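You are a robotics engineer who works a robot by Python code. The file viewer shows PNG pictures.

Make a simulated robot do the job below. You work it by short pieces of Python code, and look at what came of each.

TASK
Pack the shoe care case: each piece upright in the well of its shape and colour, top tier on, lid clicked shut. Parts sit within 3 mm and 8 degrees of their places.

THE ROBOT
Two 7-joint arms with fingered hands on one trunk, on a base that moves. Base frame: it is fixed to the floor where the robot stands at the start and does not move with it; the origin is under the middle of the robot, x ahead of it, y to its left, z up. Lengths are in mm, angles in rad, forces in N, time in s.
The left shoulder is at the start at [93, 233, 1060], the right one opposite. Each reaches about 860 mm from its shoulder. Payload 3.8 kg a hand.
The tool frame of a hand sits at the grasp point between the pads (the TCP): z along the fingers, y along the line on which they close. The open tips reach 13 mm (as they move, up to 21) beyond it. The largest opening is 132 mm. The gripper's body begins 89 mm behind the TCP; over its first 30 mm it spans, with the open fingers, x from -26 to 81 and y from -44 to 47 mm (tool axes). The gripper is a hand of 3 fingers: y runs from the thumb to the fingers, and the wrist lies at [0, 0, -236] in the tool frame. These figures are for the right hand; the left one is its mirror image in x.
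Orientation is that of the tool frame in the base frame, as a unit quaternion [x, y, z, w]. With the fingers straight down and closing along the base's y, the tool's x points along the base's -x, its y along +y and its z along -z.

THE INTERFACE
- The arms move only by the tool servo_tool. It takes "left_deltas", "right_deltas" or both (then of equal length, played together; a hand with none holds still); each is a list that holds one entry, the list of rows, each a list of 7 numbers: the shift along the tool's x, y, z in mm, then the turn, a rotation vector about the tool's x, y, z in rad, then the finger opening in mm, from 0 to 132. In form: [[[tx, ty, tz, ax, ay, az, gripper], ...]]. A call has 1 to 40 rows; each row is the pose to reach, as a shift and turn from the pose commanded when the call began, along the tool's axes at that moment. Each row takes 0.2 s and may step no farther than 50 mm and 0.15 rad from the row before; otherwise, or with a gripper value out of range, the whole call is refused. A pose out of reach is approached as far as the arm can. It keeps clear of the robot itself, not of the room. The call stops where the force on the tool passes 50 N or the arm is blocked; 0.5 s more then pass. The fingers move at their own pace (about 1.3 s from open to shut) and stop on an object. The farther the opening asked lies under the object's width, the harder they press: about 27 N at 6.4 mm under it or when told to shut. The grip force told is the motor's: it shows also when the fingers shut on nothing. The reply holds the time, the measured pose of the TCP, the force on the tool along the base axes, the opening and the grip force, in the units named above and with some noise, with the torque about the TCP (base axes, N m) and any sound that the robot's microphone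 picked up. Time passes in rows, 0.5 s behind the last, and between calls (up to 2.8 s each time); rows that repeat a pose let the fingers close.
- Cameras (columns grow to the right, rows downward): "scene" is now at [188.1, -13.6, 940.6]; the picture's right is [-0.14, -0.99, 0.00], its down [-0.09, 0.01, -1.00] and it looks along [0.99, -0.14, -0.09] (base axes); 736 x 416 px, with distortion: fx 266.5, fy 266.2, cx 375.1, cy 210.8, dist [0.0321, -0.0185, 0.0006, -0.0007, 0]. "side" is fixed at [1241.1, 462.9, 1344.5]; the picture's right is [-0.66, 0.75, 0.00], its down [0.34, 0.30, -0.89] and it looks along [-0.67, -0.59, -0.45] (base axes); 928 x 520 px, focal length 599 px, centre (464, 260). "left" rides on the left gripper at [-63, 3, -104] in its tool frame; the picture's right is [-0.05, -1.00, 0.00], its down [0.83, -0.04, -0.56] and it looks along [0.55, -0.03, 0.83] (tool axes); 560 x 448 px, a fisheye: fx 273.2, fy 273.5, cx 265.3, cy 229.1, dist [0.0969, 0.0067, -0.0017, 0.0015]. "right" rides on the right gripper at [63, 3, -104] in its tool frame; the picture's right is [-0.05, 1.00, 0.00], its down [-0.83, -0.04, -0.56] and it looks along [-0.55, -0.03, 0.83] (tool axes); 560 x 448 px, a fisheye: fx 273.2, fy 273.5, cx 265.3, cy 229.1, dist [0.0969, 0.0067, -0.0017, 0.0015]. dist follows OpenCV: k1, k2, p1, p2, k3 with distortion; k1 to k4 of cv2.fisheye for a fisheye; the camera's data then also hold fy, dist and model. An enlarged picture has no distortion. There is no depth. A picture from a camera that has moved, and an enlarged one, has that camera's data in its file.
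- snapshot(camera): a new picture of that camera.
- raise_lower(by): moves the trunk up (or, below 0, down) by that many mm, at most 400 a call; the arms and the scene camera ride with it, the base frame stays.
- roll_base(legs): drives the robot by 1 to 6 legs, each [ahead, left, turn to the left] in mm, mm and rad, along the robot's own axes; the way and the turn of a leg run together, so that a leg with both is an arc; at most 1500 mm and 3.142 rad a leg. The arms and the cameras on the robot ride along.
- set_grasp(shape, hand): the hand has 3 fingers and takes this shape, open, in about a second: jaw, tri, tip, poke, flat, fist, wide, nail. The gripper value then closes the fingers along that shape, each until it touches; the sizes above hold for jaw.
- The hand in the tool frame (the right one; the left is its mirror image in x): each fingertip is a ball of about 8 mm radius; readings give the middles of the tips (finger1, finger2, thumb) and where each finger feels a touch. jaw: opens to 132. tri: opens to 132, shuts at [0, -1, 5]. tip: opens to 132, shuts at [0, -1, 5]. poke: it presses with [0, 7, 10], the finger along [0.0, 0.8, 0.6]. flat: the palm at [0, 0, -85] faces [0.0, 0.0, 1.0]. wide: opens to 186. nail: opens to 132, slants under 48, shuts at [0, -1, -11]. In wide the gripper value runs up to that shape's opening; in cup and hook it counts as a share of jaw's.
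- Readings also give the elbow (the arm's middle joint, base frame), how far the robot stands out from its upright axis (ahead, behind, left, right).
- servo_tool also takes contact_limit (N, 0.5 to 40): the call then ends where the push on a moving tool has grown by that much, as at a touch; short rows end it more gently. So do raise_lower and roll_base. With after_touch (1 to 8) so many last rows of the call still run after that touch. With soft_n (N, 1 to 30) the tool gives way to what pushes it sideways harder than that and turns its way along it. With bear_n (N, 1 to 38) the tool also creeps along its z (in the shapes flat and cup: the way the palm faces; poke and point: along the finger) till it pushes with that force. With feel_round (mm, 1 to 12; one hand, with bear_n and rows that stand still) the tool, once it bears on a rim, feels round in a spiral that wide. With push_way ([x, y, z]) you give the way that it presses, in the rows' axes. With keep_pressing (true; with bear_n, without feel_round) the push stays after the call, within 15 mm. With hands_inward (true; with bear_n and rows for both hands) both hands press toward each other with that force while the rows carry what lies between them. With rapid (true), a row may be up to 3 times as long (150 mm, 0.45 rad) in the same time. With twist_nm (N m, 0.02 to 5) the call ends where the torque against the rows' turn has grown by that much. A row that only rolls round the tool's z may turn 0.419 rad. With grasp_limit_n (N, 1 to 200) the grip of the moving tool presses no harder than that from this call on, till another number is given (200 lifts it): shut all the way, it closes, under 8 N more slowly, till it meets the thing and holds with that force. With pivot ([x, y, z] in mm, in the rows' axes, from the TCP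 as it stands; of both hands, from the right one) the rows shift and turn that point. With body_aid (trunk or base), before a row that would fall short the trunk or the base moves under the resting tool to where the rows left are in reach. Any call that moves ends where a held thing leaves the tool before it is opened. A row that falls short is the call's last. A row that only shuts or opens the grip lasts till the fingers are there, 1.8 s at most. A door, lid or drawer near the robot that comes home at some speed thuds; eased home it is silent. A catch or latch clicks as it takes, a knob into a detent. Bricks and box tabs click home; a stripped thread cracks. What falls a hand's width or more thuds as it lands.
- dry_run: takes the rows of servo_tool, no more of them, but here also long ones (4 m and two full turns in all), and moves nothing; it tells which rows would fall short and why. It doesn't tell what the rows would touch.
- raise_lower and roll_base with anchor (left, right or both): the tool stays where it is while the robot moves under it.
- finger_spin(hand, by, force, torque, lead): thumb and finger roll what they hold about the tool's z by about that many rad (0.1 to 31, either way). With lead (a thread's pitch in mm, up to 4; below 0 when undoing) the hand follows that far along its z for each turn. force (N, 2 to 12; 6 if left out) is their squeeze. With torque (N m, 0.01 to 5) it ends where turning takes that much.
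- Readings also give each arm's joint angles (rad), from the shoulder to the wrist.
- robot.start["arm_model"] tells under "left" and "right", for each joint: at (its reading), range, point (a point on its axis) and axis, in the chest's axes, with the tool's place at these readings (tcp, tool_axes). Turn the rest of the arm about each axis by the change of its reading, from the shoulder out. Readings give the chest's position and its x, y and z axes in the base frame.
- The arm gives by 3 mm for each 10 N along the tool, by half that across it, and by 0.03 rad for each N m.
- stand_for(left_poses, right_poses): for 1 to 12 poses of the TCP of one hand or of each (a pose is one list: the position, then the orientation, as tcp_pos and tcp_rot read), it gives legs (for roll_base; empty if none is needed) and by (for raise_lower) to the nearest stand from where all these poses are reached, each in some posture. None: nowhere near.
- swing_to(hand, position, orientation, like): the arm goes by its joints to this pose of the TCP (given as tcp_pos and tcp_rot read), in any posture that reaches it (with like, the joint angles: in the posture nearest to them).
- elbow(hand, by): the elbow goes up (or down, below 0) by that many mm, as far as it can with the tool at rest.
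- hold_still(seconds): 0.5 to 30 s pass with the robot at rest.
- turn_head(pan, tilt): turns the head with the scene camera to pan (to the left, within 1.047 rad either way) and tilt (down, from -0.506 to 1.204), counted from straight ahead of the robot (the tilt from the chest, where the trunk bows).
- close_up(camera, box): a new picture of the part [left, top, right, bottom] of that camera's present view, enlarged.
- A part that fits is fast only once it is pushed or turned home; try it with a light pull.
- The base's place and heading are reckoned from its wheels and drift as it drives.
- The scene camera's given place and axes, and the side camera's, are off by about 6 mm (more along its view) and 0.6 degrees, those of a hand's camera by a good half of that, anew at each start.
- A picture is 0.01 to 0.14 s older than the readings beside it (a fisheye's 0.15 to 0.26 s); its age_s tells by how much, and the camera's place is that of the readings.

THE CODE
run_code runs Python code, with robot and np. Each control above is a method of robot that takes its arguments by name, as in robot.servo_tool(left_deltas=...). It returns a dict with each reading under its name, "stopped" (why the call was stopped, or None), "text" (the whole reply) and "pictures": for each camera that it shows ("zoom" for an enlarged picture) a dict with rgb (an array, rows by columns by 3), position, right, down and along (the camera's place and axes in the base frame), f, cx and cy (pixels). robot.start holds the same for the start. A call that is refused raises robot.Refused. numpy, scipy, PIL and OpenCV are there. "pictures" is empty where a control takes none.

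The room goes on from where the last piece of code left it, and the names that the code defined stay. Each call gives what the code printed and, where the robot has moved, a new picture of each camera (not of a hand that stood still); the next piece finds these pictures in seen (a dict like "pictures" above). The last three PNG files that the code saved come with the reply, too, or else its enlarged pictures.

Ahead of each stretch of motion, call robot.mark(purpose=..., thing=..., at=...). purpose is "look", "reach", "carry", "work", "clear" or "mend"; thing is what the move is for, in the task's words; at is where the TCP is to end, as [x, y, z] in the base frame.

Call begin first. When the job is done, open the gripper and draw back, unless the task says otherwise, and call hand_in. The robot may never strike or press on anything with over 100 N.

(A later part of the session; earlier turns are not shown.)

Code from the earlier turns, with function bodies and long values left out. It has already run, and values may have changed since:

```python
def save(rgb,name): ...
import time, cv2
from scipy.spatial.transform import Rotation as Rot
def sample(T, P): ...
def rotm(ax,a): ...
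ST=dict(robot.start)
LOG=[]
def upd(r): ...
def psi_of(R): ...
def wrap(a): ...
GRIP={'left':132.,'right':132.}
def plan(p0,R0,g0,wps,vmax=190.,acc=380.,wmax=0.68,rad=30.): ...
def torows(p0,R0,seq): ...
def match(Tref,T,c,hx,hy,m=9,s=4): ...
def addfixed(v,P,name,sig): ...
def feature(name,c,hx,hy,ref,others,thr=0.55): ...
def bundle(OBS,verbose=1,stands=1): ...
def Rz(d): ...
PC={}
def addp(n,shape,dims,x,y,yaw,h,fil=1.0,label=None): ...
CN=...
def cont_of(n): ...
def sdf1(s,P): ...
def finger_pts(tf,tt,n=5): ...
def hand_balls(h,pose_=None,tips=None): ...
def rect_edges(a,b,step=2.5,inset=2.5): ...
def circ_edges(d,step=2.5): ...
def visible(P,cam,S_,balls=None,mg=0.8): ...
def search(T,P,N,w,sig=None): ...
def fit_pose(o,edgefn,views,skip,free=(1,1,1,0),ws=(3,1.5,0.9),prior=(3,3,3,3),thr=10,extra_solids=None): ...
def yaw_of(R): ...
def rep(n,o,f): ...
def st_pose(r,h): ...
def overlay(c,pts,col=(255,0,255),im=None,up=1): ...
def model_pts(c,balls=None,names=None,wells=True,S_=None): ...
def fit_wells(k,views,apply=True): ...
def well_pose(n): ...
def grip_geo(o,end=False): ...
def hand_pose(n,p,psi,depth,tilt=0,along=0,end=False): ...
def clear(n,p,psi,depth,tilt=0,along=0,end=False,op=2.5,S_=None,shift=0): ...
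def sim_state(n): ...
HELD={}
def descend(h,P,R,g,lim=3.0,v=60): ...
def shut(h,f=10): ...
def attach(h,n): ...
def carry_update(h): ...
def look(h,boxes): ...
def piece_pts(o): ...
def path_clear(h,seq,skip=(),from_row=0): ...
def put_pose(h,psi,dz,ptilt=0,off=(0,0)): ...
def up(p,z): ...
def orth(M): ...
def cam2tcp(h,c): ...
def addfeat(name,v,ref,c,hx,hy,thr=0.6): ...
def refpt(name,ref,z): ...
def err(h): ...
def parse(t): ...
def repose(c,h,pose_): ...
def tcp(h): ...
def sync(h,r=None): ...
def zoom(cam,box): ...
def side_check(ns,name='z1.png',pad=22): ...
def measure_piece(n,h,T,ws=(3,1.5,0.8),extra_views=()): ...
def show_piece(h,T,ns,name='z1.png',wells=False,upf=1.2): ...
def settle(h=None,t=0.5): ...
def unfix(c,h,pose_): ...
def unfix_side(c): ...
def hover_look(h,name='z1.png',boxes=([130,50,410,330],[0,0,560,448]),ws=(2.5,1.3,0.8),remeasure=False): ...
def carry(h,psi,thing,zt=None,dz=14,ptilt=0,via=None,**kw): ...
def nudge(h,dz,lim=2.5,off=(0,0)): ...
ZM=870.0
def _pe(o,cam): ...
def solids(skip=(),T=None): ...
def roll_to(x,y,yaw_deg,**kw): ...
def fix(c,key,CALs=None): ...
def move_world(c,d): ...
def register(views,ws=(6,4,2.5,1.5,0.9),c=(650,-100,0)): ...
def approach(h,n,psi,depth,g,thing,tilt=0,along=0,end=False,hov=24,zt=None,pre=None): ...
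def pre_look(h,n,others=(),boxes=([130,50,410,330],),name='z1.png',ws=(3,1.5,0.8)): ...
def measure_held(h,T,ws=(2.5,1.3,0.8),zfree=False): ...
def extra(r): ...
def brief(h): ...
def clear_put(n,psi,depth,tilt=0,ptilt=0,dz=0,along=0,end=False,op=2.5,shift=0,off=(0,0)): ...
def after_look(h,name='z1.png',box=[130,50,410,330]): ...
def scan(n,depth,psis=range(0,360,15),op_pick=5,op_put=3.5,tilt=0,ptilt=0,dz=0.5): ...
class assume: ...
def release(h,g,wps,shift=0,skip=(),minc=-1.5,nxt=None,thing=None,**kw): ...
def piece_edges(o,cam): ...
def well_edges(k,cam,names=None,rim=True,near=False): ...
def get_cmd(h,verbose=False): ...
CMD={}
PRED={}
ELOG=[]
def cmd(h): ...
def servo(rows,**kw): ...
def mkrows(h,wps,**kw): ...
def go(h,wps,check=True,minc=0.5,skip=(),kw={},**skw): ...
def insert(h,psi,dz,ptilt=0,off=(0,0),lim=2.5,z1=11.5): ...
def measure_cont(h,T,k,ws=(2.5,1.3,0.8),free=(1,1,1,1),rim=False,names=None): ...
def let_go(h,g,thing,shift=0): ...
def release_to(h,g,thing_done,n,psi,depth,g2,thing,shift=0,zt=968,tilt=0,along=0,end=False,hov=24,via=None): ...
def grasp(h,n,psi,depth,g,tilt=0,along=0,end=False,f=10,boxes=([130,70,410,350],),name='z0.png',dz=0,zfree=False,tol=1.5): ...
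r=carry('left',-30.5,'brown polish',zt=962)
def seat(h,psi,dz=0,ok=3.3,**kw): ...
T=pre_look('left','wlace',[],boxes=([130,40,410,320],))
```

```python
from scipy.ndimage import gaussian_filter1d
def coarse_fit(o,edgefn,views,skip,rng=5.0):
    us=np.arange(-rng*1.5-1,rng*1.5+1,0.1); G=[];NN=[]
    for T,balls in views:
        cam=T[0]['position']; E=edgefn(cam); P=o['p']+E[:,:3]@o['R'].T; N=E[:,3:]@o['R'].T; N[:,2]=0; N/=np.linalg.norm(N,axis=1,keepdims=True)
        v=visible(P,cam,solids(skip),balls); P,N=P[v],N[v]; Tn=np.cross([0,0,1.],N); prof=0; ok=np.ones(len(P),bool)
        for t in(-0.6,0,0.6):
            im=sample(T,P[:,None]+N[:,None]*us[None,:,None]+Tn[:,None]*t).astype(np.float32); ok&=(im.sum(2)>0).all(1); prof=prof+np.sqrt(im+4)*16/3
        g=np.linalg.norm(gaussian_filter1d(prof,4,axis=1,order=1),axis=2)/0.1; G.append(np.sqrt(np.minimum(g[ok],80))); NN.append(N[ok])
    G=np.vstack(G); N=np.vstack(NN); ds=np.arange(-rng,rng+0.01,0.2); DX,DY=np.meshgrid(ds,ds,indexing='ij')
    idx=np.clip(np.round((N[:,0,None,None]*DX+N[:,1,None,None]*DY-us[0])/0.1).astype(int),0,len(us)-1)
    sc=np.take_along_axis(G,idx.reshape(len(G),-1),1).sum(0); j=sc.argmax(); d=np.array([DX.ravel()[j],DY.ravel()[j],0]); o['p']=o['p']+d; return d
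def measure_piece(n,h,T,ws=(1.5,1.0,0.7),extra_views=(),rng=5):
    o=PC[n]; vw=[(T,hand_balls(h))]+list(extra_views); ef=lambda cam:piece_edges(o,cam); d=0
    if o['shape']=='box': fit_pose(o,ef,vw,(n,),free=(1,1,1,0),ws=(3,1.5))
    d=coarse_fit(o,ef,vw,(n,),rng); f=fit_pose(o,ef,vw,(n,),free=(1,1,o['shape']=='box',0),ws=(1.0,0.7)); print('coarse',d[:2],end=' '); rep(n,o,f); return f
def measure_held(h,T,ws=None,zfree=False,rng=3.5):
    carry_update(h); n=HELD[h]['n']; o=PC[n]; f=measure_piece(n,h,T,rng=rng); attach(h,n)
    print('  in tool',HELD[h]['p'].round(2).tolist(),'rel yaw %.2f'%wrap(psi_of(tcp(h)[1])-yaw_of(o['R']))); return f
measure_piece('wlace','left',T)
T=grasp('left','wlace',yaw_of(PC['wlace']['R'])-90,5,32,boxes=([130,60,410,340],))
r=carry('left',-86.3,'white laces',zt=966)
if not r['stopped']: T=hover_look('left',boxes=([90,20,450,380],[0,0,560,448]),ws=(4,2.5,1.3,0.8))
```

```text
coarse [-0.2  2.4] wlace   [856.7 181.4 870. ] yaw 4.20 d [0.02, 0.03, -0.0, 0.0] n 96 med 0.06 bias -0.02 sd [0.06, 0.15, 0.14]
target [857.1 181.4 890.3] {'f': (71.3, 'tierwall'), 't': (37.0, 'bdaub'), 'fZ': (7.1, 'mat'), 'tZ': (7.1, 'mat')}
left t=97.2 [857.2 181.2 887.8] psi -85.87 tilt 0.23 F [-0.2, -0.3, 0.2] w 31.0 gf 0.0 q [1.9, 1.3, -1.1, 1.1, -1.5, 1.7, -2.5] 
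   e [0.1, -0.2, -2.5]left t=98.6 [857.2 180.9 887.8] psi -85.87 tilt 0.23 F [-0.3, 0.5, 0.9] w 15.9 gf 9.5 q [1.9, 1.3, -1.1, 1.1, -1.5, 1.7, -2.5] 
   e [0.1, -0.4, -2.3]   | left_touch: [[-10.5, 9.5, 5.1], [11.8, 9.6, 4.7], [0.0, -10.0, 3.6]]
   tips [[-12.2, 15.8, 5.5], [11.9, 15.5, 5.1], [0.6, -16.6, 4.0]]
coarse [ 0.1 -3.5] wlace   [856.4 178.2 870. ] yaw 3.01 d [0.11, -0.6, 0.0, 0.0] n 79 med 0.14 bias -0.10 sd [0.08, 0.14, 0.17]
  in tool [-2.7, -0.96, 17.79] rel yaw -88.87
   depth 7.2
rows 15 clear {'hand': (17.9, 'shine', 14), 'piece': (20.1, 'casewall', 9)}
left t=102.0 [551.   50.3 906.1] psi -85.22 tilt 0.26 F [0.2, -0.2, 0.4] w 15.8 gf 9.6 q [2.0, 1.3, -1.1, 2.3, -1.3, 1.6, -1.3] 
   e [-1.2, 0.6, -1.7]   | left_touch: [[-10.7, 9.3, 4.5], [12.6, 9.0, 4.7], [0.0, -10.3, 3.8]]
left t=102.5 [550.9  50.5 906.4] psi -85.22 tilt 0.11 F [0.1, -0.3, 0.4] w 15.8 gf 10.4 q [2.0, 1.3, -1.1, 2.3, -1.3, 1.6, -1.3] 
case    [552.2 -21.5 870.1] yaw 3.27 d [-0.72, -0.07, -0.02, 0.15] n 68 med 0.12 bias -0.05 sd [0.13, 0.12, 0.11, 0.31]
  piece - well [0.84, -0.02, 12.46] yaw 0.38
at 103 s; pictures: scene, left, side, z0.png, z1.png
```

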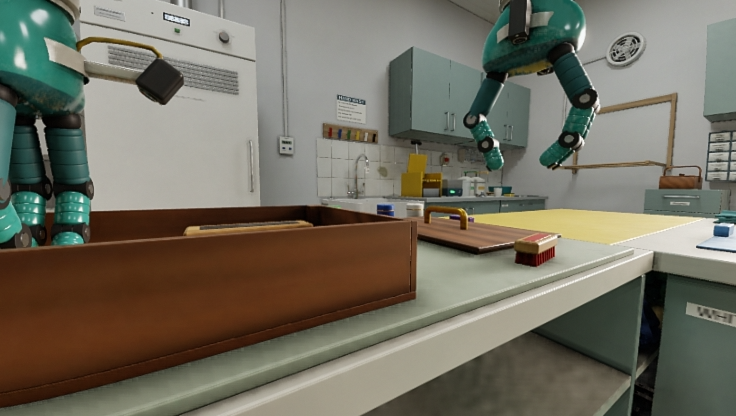

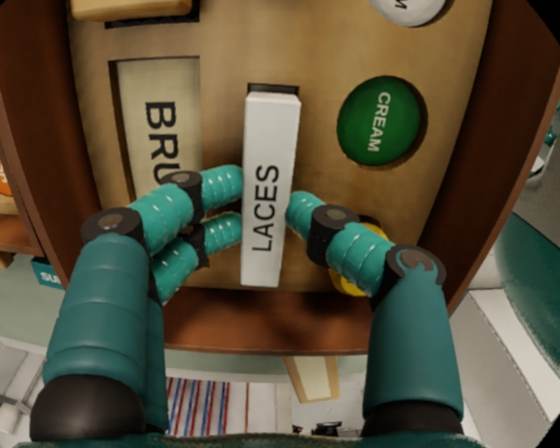

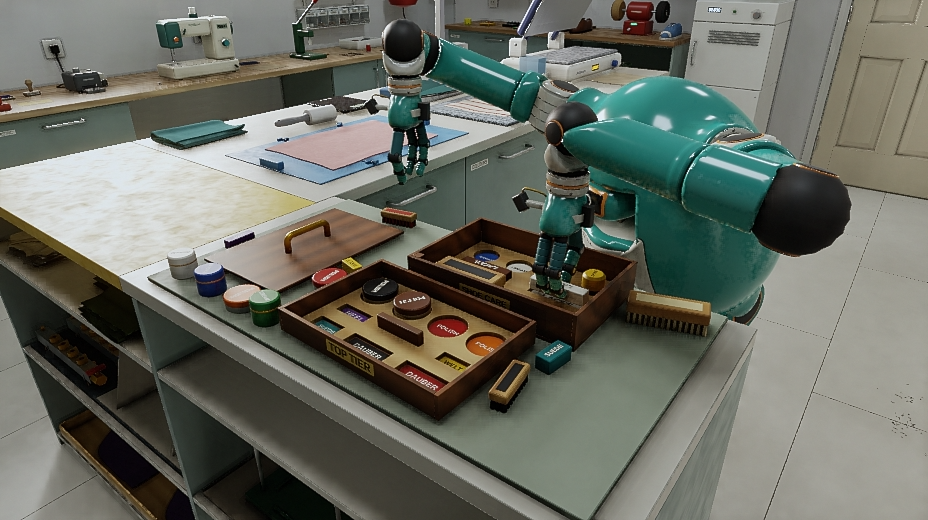

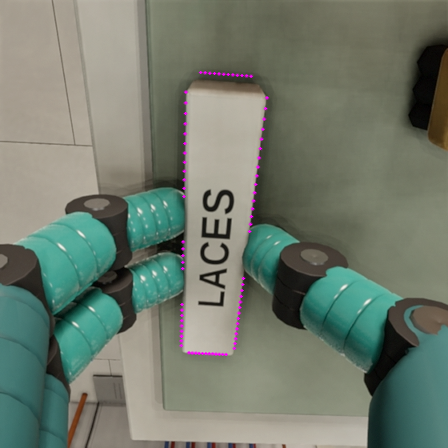

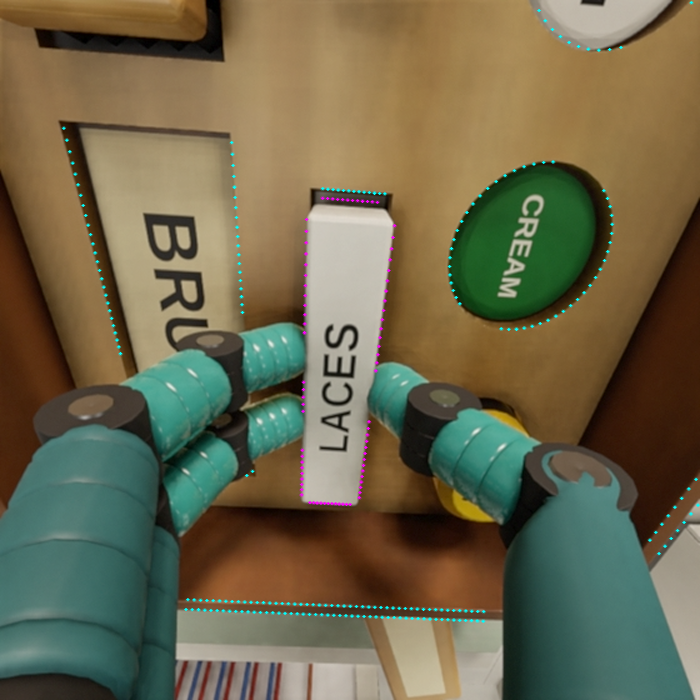

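```python
T1=look('left',([170,70,370,300],)); H=HELD['left']; H['p']=H['p']+[1.8,0,1.3]; carry_update('left'); o=PC['wlace']
f=fit_pose(o,lambda cam:piece_edges(o,cam),[(T1,hand_balls('left'))],('wlace',),free=(1,1,1,1),ws=(0.9,0.7,0.5),prior=(2,2,2,1.5)); rep('wlace',o,f); attach('left','wlace'); print(HELD['left']['p']); err('left')
save(overlay(T1[0],model_pts(T1[0],hand_balls('left'),['wlace']),up=1.3),'z1.png')
```

```text
wlace   [550.   49.5 887.1] yaw 3.58 d [0.02, -0.09, -0.07, -0.16] n 78 med 0.02 bias -0.01 sd [0.07, 0.16, 0.14, 0.26]
[-1.  -0.9 19.3]
  piece - well [0.81, 1.68, 11.0] yaw 0.31
at 103 s; pictures: z1.png
```

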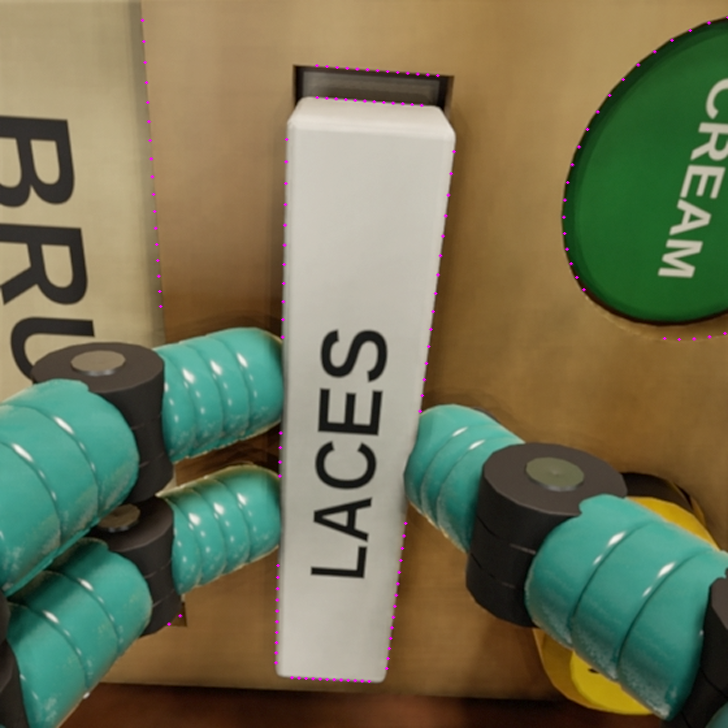

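```python
seat('left',-86.3,dz=0.5)
def measure_held(h,T,ws=None,zfree=True,rng=3.0):
    carry_update(h); n=HELD[h]['n']; o=PC[n]; vw=[(T,hand_balls(h))]; ef=lambda cam:piece_edges(o,cam); best=None; p0,R0=o['p'].copy(),o['R'].copy()
    for dz in (0,-1.5,1.5):
        o['p'],o['R']=p0+[0,0,dz],R0.copy()
        if o['shape']=='box': fit_pose(o,ef,vw,(n,),free=(1,1,1,0),ws=(2.5,1.5))
        coarse_fit(o,ef,vw,(n,),rng); f=fit_pose(o,ef,vw,(n,),free=(1,1,o['shape']=='box',1),ws=(1.0,0.7,0.6),prior=(2,2,2,0.6))
        P,Q,k=f['dbg'][0]; sc=(k*np.exp(-(np.linalg.norm(P-Q,axis=1)/0.3)**2)).mean()-0.01*abs(o['p'][2]-p0[2])
        if best is None or sc>best[0]: best=(sc,o['p'].copy(),o['R'].copy(),f)
    _,o['p'],o['R'],f=best; rep(n,o,f); attach(h,n)
    print('  score %.2f in tool'%best[0],HELD[h]['p'].round(2).tolist(),'rel yaw %.2f'%wrap(psi_of(tcp(h)[1])-yaw_of(o['R']))); return f
o=PC['suede']; print(o['p'],yaw_of(o['R']),CN['tier']['p'])
for tl in(0,4,7):
    for al in(0,5,8): print('suede tilt',tl,'along',al,clear('suede',o['p'],yaw_of(o['R'])-90,6,tl,al,op=3))
for tl,pt in((0,8),(4,4),(4,6),(4,8),(7,5),(0,10)): print('put',tl,pt,clear_put('suede',91.6,6,tl,pt,dz=1+12*np.sin(np.radians(pt)),op=3,shift=1))
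o=PC['bdaub']
with assume('suede'):
    for ps in(0,180):
        for d in(5,7): print('dauber end',ps,d,clear('bdaub',o['p'],yaw_of(o['R'])+ps,d,end=True,op=4),clear_put('bdaub',1.6+ps,d,end=True,op=3))
save(np.zeros((8,8,3)),'z1.png')
```

```text
piece - well [0.81, 1.68, 11.0] yaw 0.31
left t=104.3 [551.1  48.4 896.4] psi -85.22 tilt 0.11 F [0.2, -0.7, 0.4] w 15.9 gf 9.5 q [2.0, 1.3, -1.1, 2.3, -1.3, 1.6, -1.3] STOP: stopped in row 5 (left hand): the force on the tool changed by as much as was asked; the c
   | left_touch: [[-11.6, 10.5, 6.3], [11.7, 10.0, 3.7], [0.3, -10.3, 3.9]]
  piece - well [0.94, -0.43, 0.99] yaw 0.31
  piece - well [0.94, -0.43, 0.99] yaw 0.31
[685.1 127.7 870. ] 87.09281502351226 [770.2 -59.5 869.6]
suede tilt 0 along 0 {'f': (27.2, 'casewall'), 't': (-3.4, 'tierwall'), 'fZ': (8.1, 'mat'), 'tZ': (8.1, 'mat')}
suede tilt 0 along 5 {'f': (23.1, 'casewall'), 't': (-3.1, 'tierwall'), 'fZ': (8.1, 'mat'), 'tZ': (8.1, 'mat')}
suede tilt 0 along 8 {'f': (20.7, 'casewall'), 't': (-3.0, 'tierwall'), 'fZ': (8.1, 'mat'), 'tZ': (8.1, 'mat')}
suede tilt 4 along 0 {'f': (27.2, 'casewall'), 't': (-0.8, 'tierwall'), 'fZ': (6.5, 'mat'), 'tZ': (9.7, 'mat')}
suede tilt 4 along 5 {'f': (23.1, 'casewall'), 't': (-0.4, 'tierwall'), 'fZ': (6.5, 'mat'), 'tZ': (9.7, 'mat')}
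suede tilt 4 along 8 {'f': (20.7, 'casewall'), 't': (-0.2, 'tierwall'), 'fZ': (6.5, 'mat'), 'tZ': (9.7, 'mat')}
suede tilt 7 along 0 {'f': (27.2, 'casewall'), 't': (1.0, 'tierwall'), 'fZ': (5.3, 'mat'), 'tZ': (10.9, 'mat')}
suede tilt 7 along 5 {'f': (23.1, 'casewall'), 't': (1.4, 'tierwall'), 'fZ': (5.3, 'mat'), 'tZ': (10.9, 'mat')}
suede tilt 7 along 8 {'f': (20.7, 'casewall'), 't': (1.6, 'tierwall'), 'fZ': (5.3, 'mat'), 'tZ': (10.9, 'mat')}
put 0 8 {'f': (22.9, 'tierwall'), 't': (4.0, 'tierwall'), 'fZ': (1.3, 'tierinsert'), 'tZ': (7.4, 'tierinsert')}
put 4 4 {'f': (22.9, 'tierwall'), 't': (2.6, 'tierwall'), 'fZ': (0.6, 'tierinsert'), 'tZ': (6.7, 'tierinsert')}
put 4 6 {'f': (22.9, 'tierwall'), 't': (4.1, 'tierwall'), 'fZ': (0.2, 'tierinsert'), 'tZ': (7.8, 'tierinsert')}
put 4 8 {'f': (22.9, 'tierwall'), 't': (5.6, 'tierwall'), 'fZ': (-0.3, 'tierinsert'), 'tZ': (8.9, 'tierinsert')}
put 7 5 {'f': (22.9, 'tierwall'), 't': (4.5, 'tierwall'), 'fZ': (-0.8, 'tierinsert'), 'tZ': (8.4, 'tierinsert')}
put 0 10 {'f': (22.9, 'tierwall'), 't': (5.4, 'tierwall'), 'fZ': (0.8, 'tierinsert'), 'tZ': (8.5, 'tierinsert')}
dauber end 0 5 {'f': (-3.2, 'tierwall'), 't': (30.8, 'tierwall'), 'fZ': (8.2, 'tierinsert'), 'tZ': (12.1, 'mat')} {'f': (13.6, 'tierwall'), 't': (5.8, 'suede'), 'fZ': (6.0, 'tierinsert'), 'tZ': (6.0, 'tierinsert')}
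dauber end 0 7 {'f': (-3.3, 'tierwall'), 't': (30.8, 'tierwall'), 'fZ': (7.3, 'tierinsert'), 'tZ': (10.1, 'mat')} {'f': (13.5, 'tierwall'), 't': (5.5, 'suede'), 'fZ': (4.0, 'tierinsert'), 'tZ': (4.0, 'tierinsert')}
dauber end 180 5 {'f': (19.5, 'tierwall'), 't': (10.7, 'tierwall'), 'fZ': (12.1, 'mat'), 'tZ': (12.1, 'mat')} {'f': (2.1, 'suede'), 't': (25.8, 'tierwall'), 'fZ': (6.0, 'tierinsert'), 'tZ': (6.0, 'tierinsert')}
dauber end 180 7 {'f': (19.5, 'tierwall'), 't': (10.6, 'tierwall'), 'fZ': (10.1, 'mat'), 'tZ': (10.1, 'mat')} {'f': (0.9, 'suede'), 't': (25.6, 'tierwall'), 'fZ': (4.0, 'tierinsert'), 'tZ': (4.0, 'tierinsert')}
at 104 s; pictures: scene, left, side, z1.png
```

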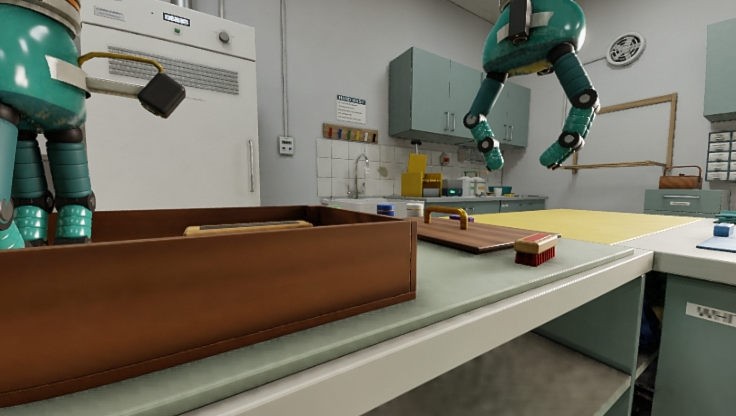

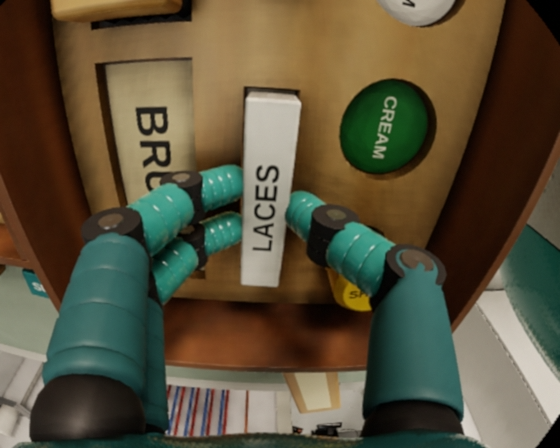

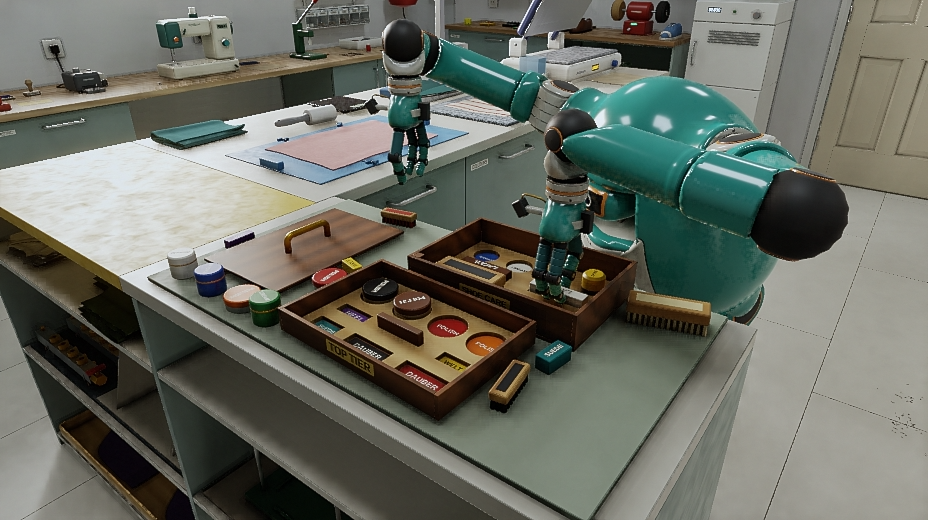

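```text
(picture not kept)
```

```python
o=PC['bdaub']; psi=yaw_of(o['R'])-180; print(psi,clear('bdaub',o['p'],psi,6.5,end=True,op=5))
release_to('left',27,'white laces','bdaub',psi,6.5,85,'black dauber',zt=960,end=True,hov=30)
T=pre_look('left','bdaub',['suede'],boxes=([110,30,450,370],))
```

```text
-76.93513751584625 {'f': (19.7, 'tierwall'), 't': (4.4, 'suede'), 'fZ': (10.6, 'mat'), 'tZ': (10.6, 'mat')}
left t=105.5 [551.1  48.5 896.5] psi -85.22 tilt 0.11 F [-0.2, 0.4, 0.9] w 25.8 gf 0.1 q [2.0, 1.3, -1.1, 2.3, -1.3, 1.6, -1.3] 
   e [0.7, -0.4, 0.1]rows 11 clear {'hand': (13.1, 'tierwall', 10)}
left t=108.1 [770.1 120.9 925.6] psi -77.09 tilt 0.16 F [-0.2, 0.3, 0.0] w 82.1 gf 0.0 q [1.9, 1.3, -1.1, 1.5, -1.4, 1.8, -1.9] 
   e [0.7, 0.6, 0.3]left t=108.6 [769.9 120.9 925.7] psi -77.09 tilt 0.16 F [0.1, 1.0, -0.1] w 82.1 gf 0.0 q [1.9, 1.3, -1.1, 1.5, -1.4, 1.8, -1.9] 
coarse [0.2 0. ] bdaub   [768.8 122.  870. ] yaw 103.04 d [-0.08, 0.03, 0.0, 0.0] n 105 med 0.08 bias -0.05 sd [0.13, 0.07, 0.21]
at 109 s; pictures: scene, left, side, z1.png
```

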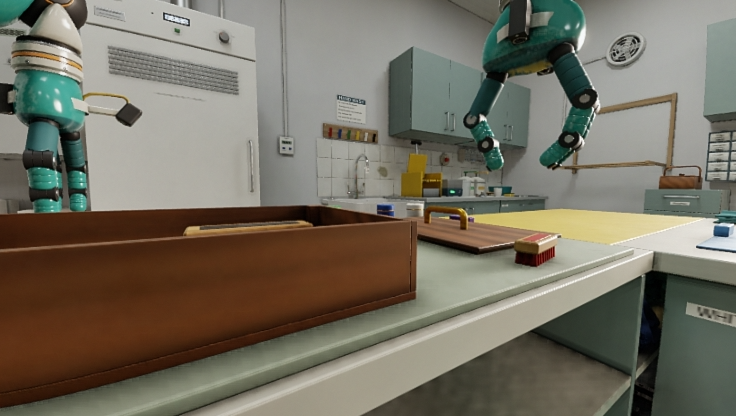

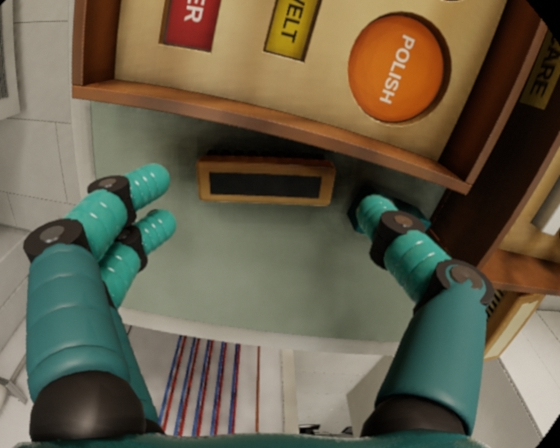

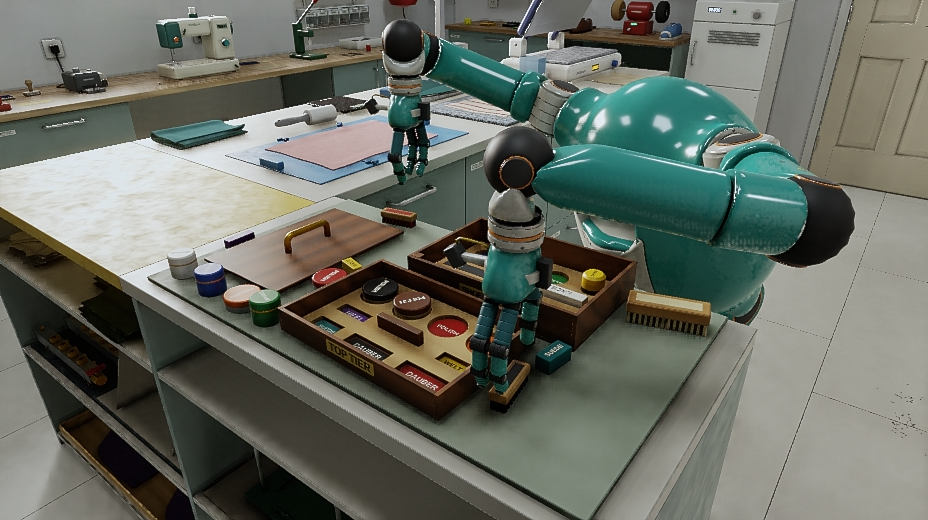

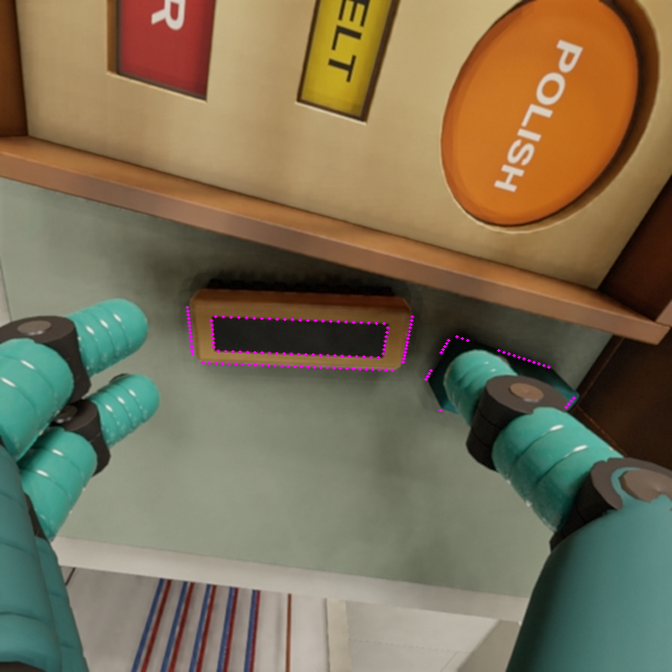

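```python
PC['bdaub']['dims']=[24,74.3]; PC['rdaub']['dims']=[24,74.3]
T=grasp('left','bdaub',yaw_of(PC['bdaub']['R'])-180,7,85,end=True,along=-0.5,f=8,boxes=([130,70,410,350],),name='z1.png')
```

```text
target [769.3 121.6 893.3] {'f': (21.0, 'tierwall'), 't': (3.8, 'suede'), 'fZ': (10.1, 'mat'), 'tZ': (10.1, 'mat')}
left t=110.4 [770.5 121.  895.3] psi -77.09 tilt 0.16 F [-0.3, -0.9, -0.4] w 82.1 gf 0.1 q [1.9, 1.3, -1.1, 1.6, -1.5, 1.7, -1.9] 
   e [1.2, -0.6, 2.0]left t=111.9 [769.5 122.6 891.6] psi -77.09 tilt 0.16 F [0.7, 0.5, -0.6] w 69.0 gf 7.9 q [1.9, 1.4, -1.1, 1.6, -1.5, 1.7, -1.9] 
   e [0.2, 1.0, 0.0]   | left_touch: [[-12.4, 34.9, 5.9], [11.1, 35.8, 4.5], [0.1, -39.3, 3.5]]
   tips [[-11.9, 40.8, 4.7], [12.0, 41.0, 4.8], [0.2, -45.2, 4.5]]
bdaub   [767.3 121.7 869.9] yaw 102.89 d [-0.01, 0.03, -0.0, -0.06] n 101 med 0.14 bias 0.02 sd [0.11, 0.2, 0.25, 0.3]
  score 0.77 in tool [-0.42, -2.42, 21.65] rel yaw -179.98
   depth 8.3
at 112 s; pictures: scene, left, side, z1.png
```

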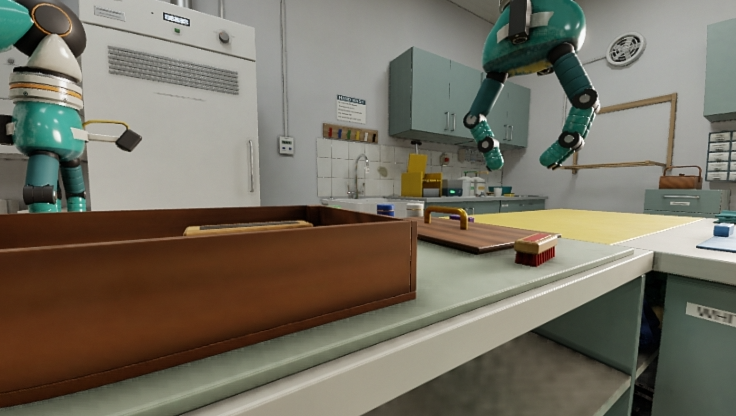

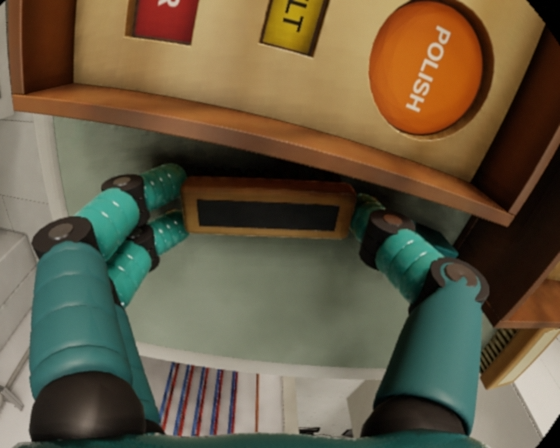

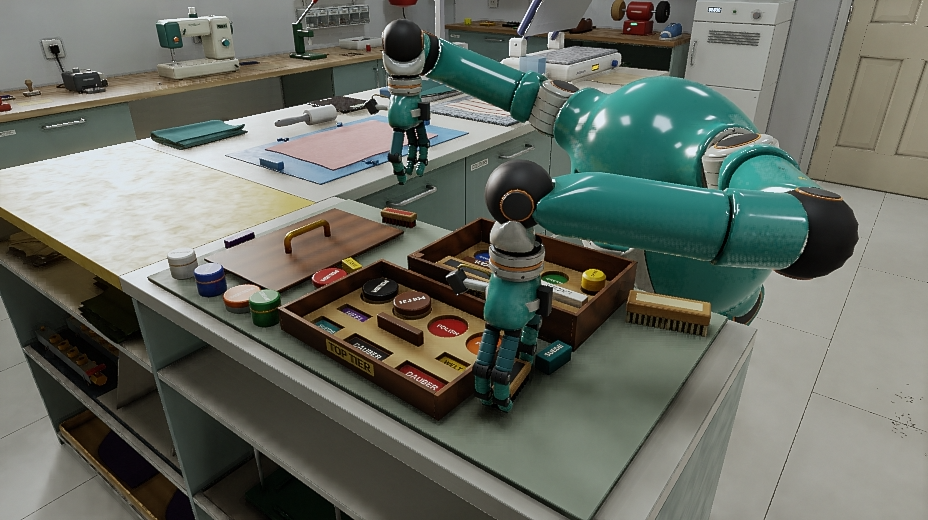

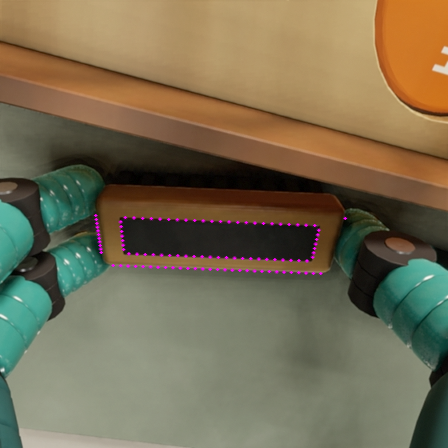

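```python
def roll_to(x,y,yaw_deg,**kw):
    bx,by,bh=ST['robot x, y, heading']; th=np.radians(yaw_deg)-bh; D=rotm([0,0,1],-bh-th/2)@np.array([x-bx,y-by,0])/np.sinc(th/2/np.pi)
    r=upd(robot.roll_base(legs=[[float(D[0]),float(D[1]),float(th)]],**kw)); LOG.append(r['text']); CMD.clear(); PRED.clear()
    print(ST['robot x, y, heading'],ST['chest position'],ST['stopped']); brief('left'); brief('right'); extra(r); return r
p0,R0=cmd('left'); robot.mark(purpose="carry",thing="black dauber",at=put_pose('left',1.6,1)[0].tolist())
r=go('left',[(up(p0,960),None,None)])
if not r['stopped']:
    roll_to(134,15,-35); settle(); carry_update('left')
    TLb=look('left',([90,20,450,380],[0,0,560,448])); register([(TLb,hand_balls('left'))],ws=(5,3,2,1.2,0.8))
    save(overlay(TLb[0],model_pts(TLb[0],hand_balls('left')),up=1.25),'z1.png')
```

```text
rows 5 clear {'hand': (9.0, 'suede', 0), 'piece': (11.0, 'tierwall', 0)}
left t=113.3 [770.  122.9 959.3] psi -77.09 tilt 0.16 F [0.6, -0.7, 0.3] w 69.1 gf 8.4 q [2.0, 1.3, -1.1, 1.5, -1.4, 1.8, -1.9] 
   e [0.7, 1.3, -0.7]   | left_touch: [[-12.0, 35.2, 5.1], [11.0, 35.1, 4.5], [0.0, -39.1, 3.9]]
[133.4, 16.0, -0.611] [169.8, -9.8, 1053.0] None
left t=114.7 [773.4 -49.8 959.1] psi -92.35 tilt 0.16 F [-1.3, 0.8, -0.3] w 69.0 gf 7.8 q [2.0, 1.3, -1.1, 1.5, -1.4, 1.8, -1.9] 
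right t=114.7 [ 384.  -417.3  985.1] psi 94.94 tilt 0.11 F [-0.2, -0.3, 0.4] w 36.9 gf 0.0 q [2.2, 1.4, -1.3, 2.0, -1.2, 1.7, 0.4] 
   | left_touch: [[-12.2, 35.0, 5.0], [10.7, 35.3, 4.6], [0.1, -39.4, 4.6]]
register [0.92, -0.78, 0.02] n 371 med 0.34
at 115 s; pictures: scene, right, left, side, z1.png
```

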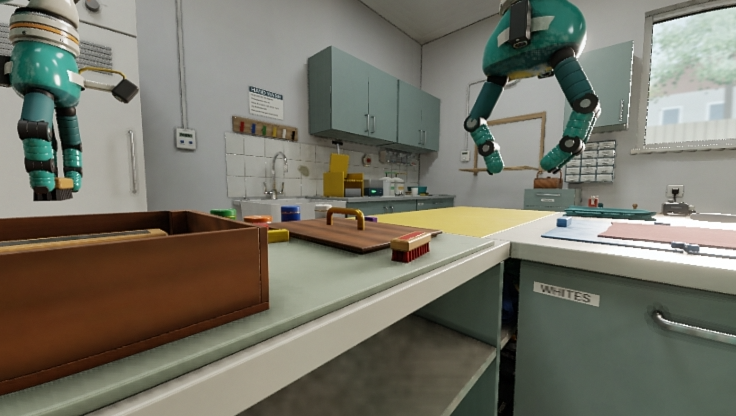

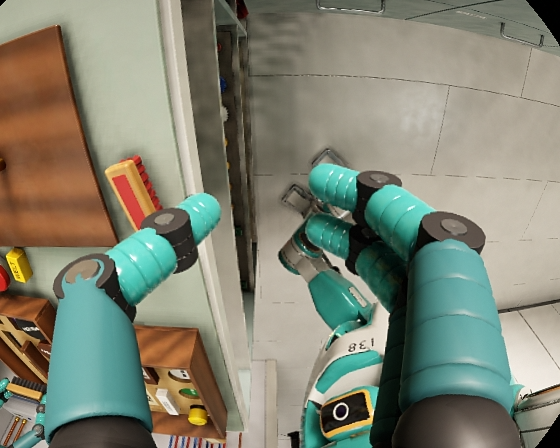

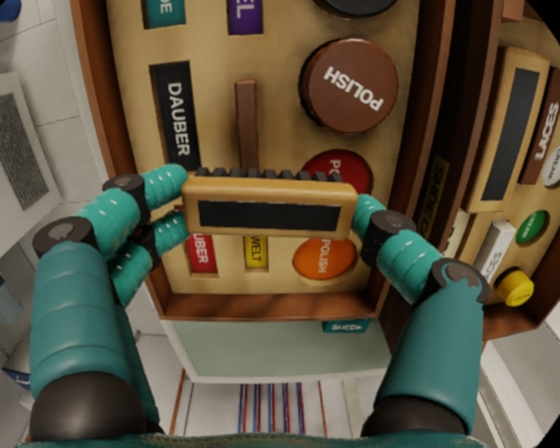

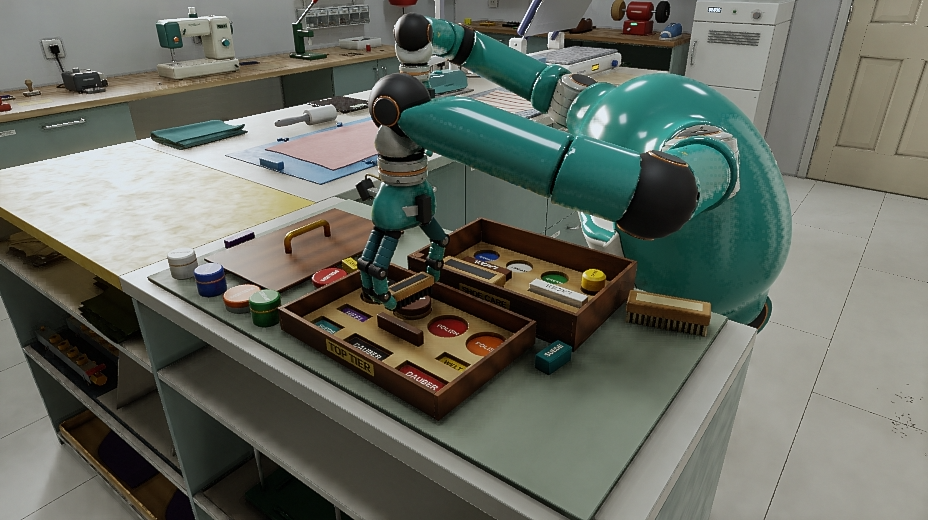

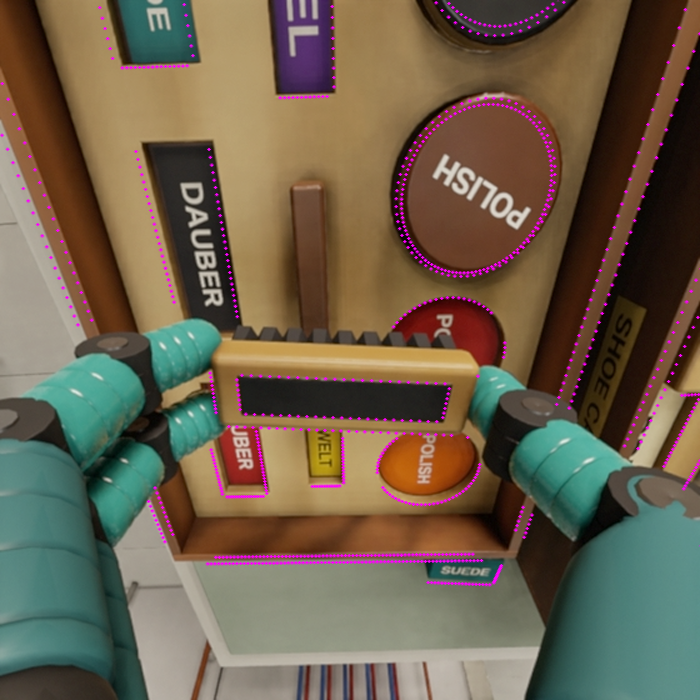

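```python
measure_cont('left',TLb,'tier',ws=(4,2.5,1.3,0.8)); measure_held('left',TLb,rng=2)
P,R=put_pose('left',1.6,14); r=go('left',[(up(P,950),R,None),(P,None,None)])
if not r['stopped']: T=hover_look('left',boxes=([90,20,450,380],[0,0,560,448]),ws=(3,2,1.3,0.8))
```

```text
tier    [770.3 -60.6 869.9] yaw 0.98 d [0.09, 0.09, -0.04, -0.12] n 130 med 0.18 bias -0.00 sd [0.07, 0.1, 0.04, 0.22]
bdaub   [768.7 -51.4 936.2] yaw 87.71 d [0.07, 0.04, 0.09, -0.53] n 72 med 0.12 bias -0.05 sd [0.13, 0.25, 0.34, 0.33]
  score 0.52 in tool [-0.41, -2.72, 22.18] rel yaw 179.94
rows 16 clear {'hand': (14.5, 'tierwall', 15), 'piece': (22.3, 'tierwall', 15)}
left t=118.9 [830.  -72.2 910.4] psi 0.80 tilt 0.47 F [-0.8, 1.4, 0.4] w 69.0 gf 8.5 q [1.9, 1.2, -1.2, 1.2, -1.5, 1.7, -0.5] 
   e [0.3, -0.4, -1.7]   | left_touch: [[-11.8, 34.6, 5.0], [11.4, 34.8, 5.6], [0.3, -39.8, 3.9]]
left t=119.4 [830.1 -72.1 910.5] psi 0.80 tilt 0.47 F [0.8, 0.0, 0.0] w 69.0 gf 8.2 q [1.9, 1.2, -1.2, 1.2, -1.5, 1.7, -0.5] 
tier    [772.1 -61.4 870.3] yaw 1.46 d [0.13, 0.15, -0.04, 0.3] n 66 med 0.27 bias -0.04 sd [0.35, 0.12, 0.11, 0.24]
  piece - well [-1.4, -0.03, 12.01] yaw -0.60
at 119 s; pictures: scene, left, side, z1.png
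```

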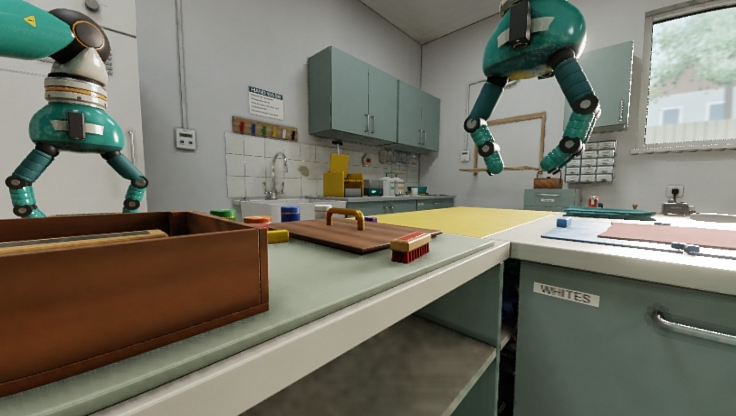

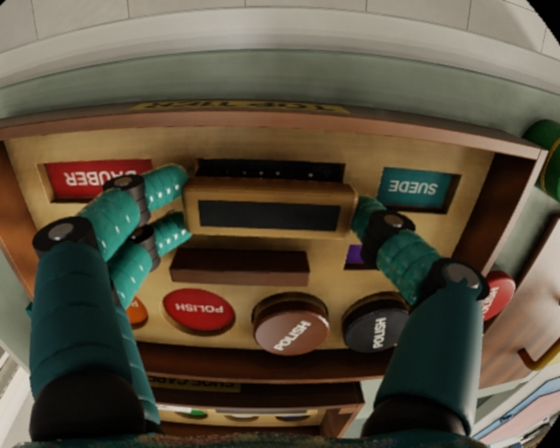

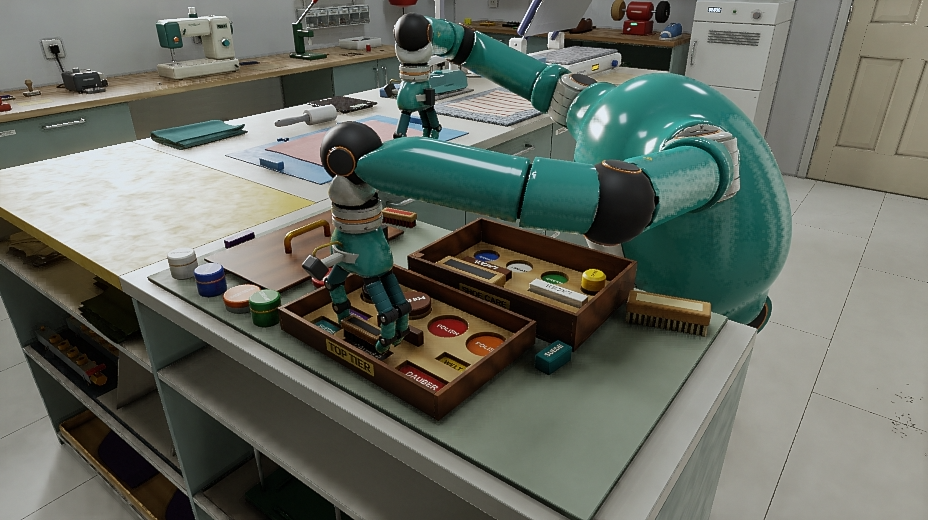

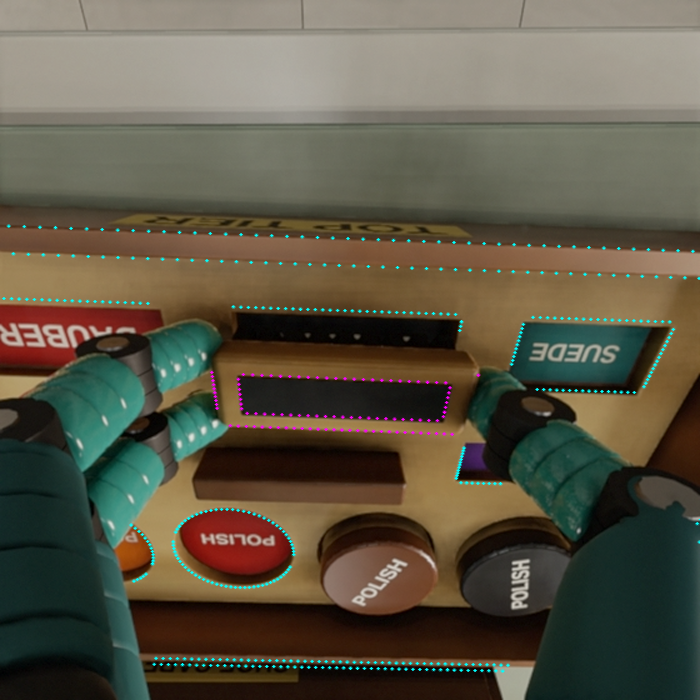

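```python
def measure_cont(h,T,k,ws=None,rng=4.0,names=None):
    o=CN[k]; vw=[(T,hand_balls(h))]; ef=lambda cam:well_edges(k,cam,names,False,True)[0]; p0,R0=o['p'].copy(),o['R'].copy(); p0[2]=ZM; best=None
    piv=well_pose(HELD[h]['n'])[0] if h in HELD and HELD[h]['n'] in o['wells'] else tcp(h)[0]
    for dz in(0,-1.5,1.5):
        for dy in(0,-0.5,0.5):
            o['R']=Rz(dy)@R0; o['p']=piv+Rz(dy)@(p0-piv)+[0,0,dz]
            coarse_fit(o,ef,vw,(),rng); f=fit_pose(o,ef,vw,(),free=(1,1,1,1),ws=(1.0,0.7),prior=(3,3,0.25,0.6))
            P,Q,kk=f['dbg'][0]; sc=(kk*np.exp(-(np.linalg.norm(P-Q,axis=1)/0.3)**2)).mean()-0.01*abs(o['p'][2]-ZM)
            if best is None or sc>best[0]: best=(sc,o['p'].copy(),o['R'].copy(),f)
            if best[0]>0.75: break
        if best[0]>0.75: break
    _,o['p'],o['R'],f=best; print('score %.2f'%best[0],end=' '); rep(k,o,f)
    for n in o['wells']:
        if PC[n].get('placed'): PC[n]['p'],PC[n]['R']=well_pose(n)
    return f
t0=time.time(); measure_cont('left',T,'tier'); err('left'); print(time.time()-t0)
T1=look('left',([130,90,430,290],)); b=hand_balls('left'); save(overlay(T1[0],model_pts(T1[0],b,['bdaub']),up=1.6)[150:750],'z1.png')
```

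```text
score 0.50 tier    [769.9 -61.8 869.9] yaw 1.50 d [-0.17, -0.15, 0.04, -0.08] n 120 med 0.17 bias -0.01 sd [0.11, 0.13, 0.05, 0.24]
  piece - well [0.77, 0.22, 12.4] yaw -0.64
1.707535743713379
at 119 s; pictures: z1.png
```

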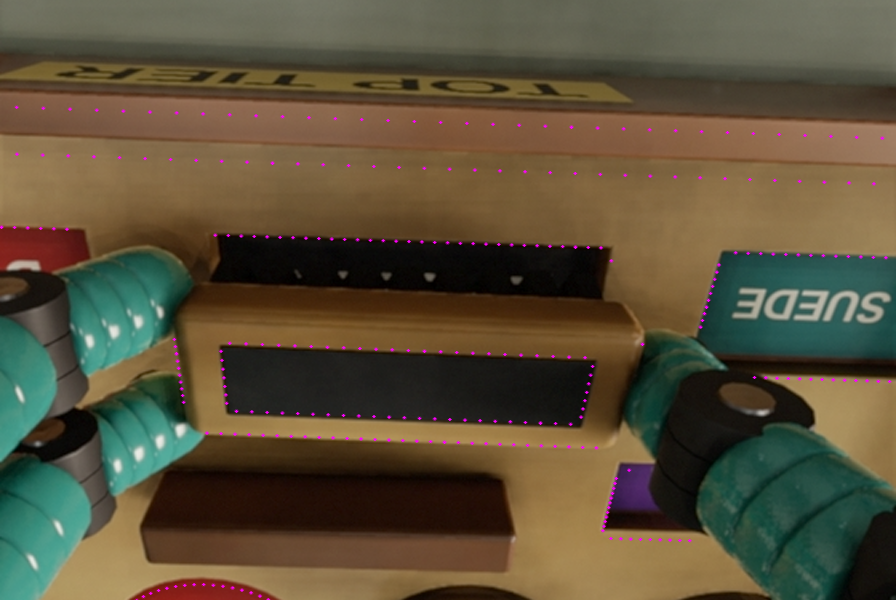

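```python
_mc=measure_cont
def measure_cont(h,T,k,ws=None,rng=4.0,names=None):
    f=_mc(h,T,k,ws,rng,names)
    if h in HELD and HELD[h]['n'] in CN[k]['wells']:
        n=HELD[h]['n']; o=CN[k]; vw=[(T,hand_balls(h))]
        try:
            g=fit_pose(o,lambda cam:well_edges(k,cam,[n],False,True)[0],vw,(),free=(1,1,0,0),ws=(2.0,1.2,0.7),prior=(0.5,0.5,1,1)); print('   own well d',g['d'][:2].round(2).tolist(),'n',g['n'],'med %.2f'%g['med'])
        except Exception as e: print('   own well not seen')
    return f
seat('left',1.5,dz=0.3)
o=PC['suede']; psi=yaw_of(o['R'])-90
release_to('left',78,'black dauber','suede',psi,6.5,36,'teal suede',zt=958,tilt=7,along=3,hov=34)
T=pre_look('left','suede',[],boxes=([130,40,410,320],[0,0,560,448]))
```

```text
piece - well [0.77, 0.22, 12.4] yaw -0.64
left t=120.7 [829.7 -73.1 898. ] psi 1.26 tilt 0.46 F [-0.2, -0.1, -1.0] w 69.0 gf 7.8 q [1.9, 1.2, -1.2, 1.2, -1.5, 1.7, -0.5] 
   e [0.2, -0.7, -0.4]   | left_touch: [[-11.9, 34.3, 4.6], [10.5, 35.1, 4.4], [0.1, -39.1, 3.8]]
  piece - well [0.19, -0.63, -0.12] yaw -0.18
  piece - well [0.19, -0.63, -0.12] yaw -0.18
left t=121.7 [829.8 -72.9 898.2] psi 1.26 tilt 0.46 F [1.1, -0.1, 0.0] w 76.6 gf 0.1 q [1.9, 1.2, -1.2, 1.2, -1.5, 1.7, -0.5] 
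   e [0.3, -0.6, -0.3]rows 11 clear {'hand': (11.3, 'tierwall', 10)}
left t=124.4 [682.8 126.3 926.3] psi -2.97 tilt 6.77 F [-0.2, 0.1, -0.5] w 36.5 gf 0.1 q [1.8, 2.1, -1.2, 2.1, -1.1, 1.4, -0.6] 
   e [-0.2, -1.8, 0.0]left t=124.9 [682.9 126.4 926.4] psi -2.98 tilt 6.77 F [-0.1, -0.4, -0.2] w 36.5 gf 0.1 q [1.8, 2.1, -1.2, 2.1, -1.1, 1.4, -0.6] 
coarse [ 0.  -0.2] suede   [685.5 125.8 870. ] yaw 85.71 d [-0.01, 0.18, 0.0, 0.0] n 62 med 0.25 bias 0.03 sd [0.14, 0.13, 0.55]
at 125 s; pictures: scene, left, side, z1.png
```

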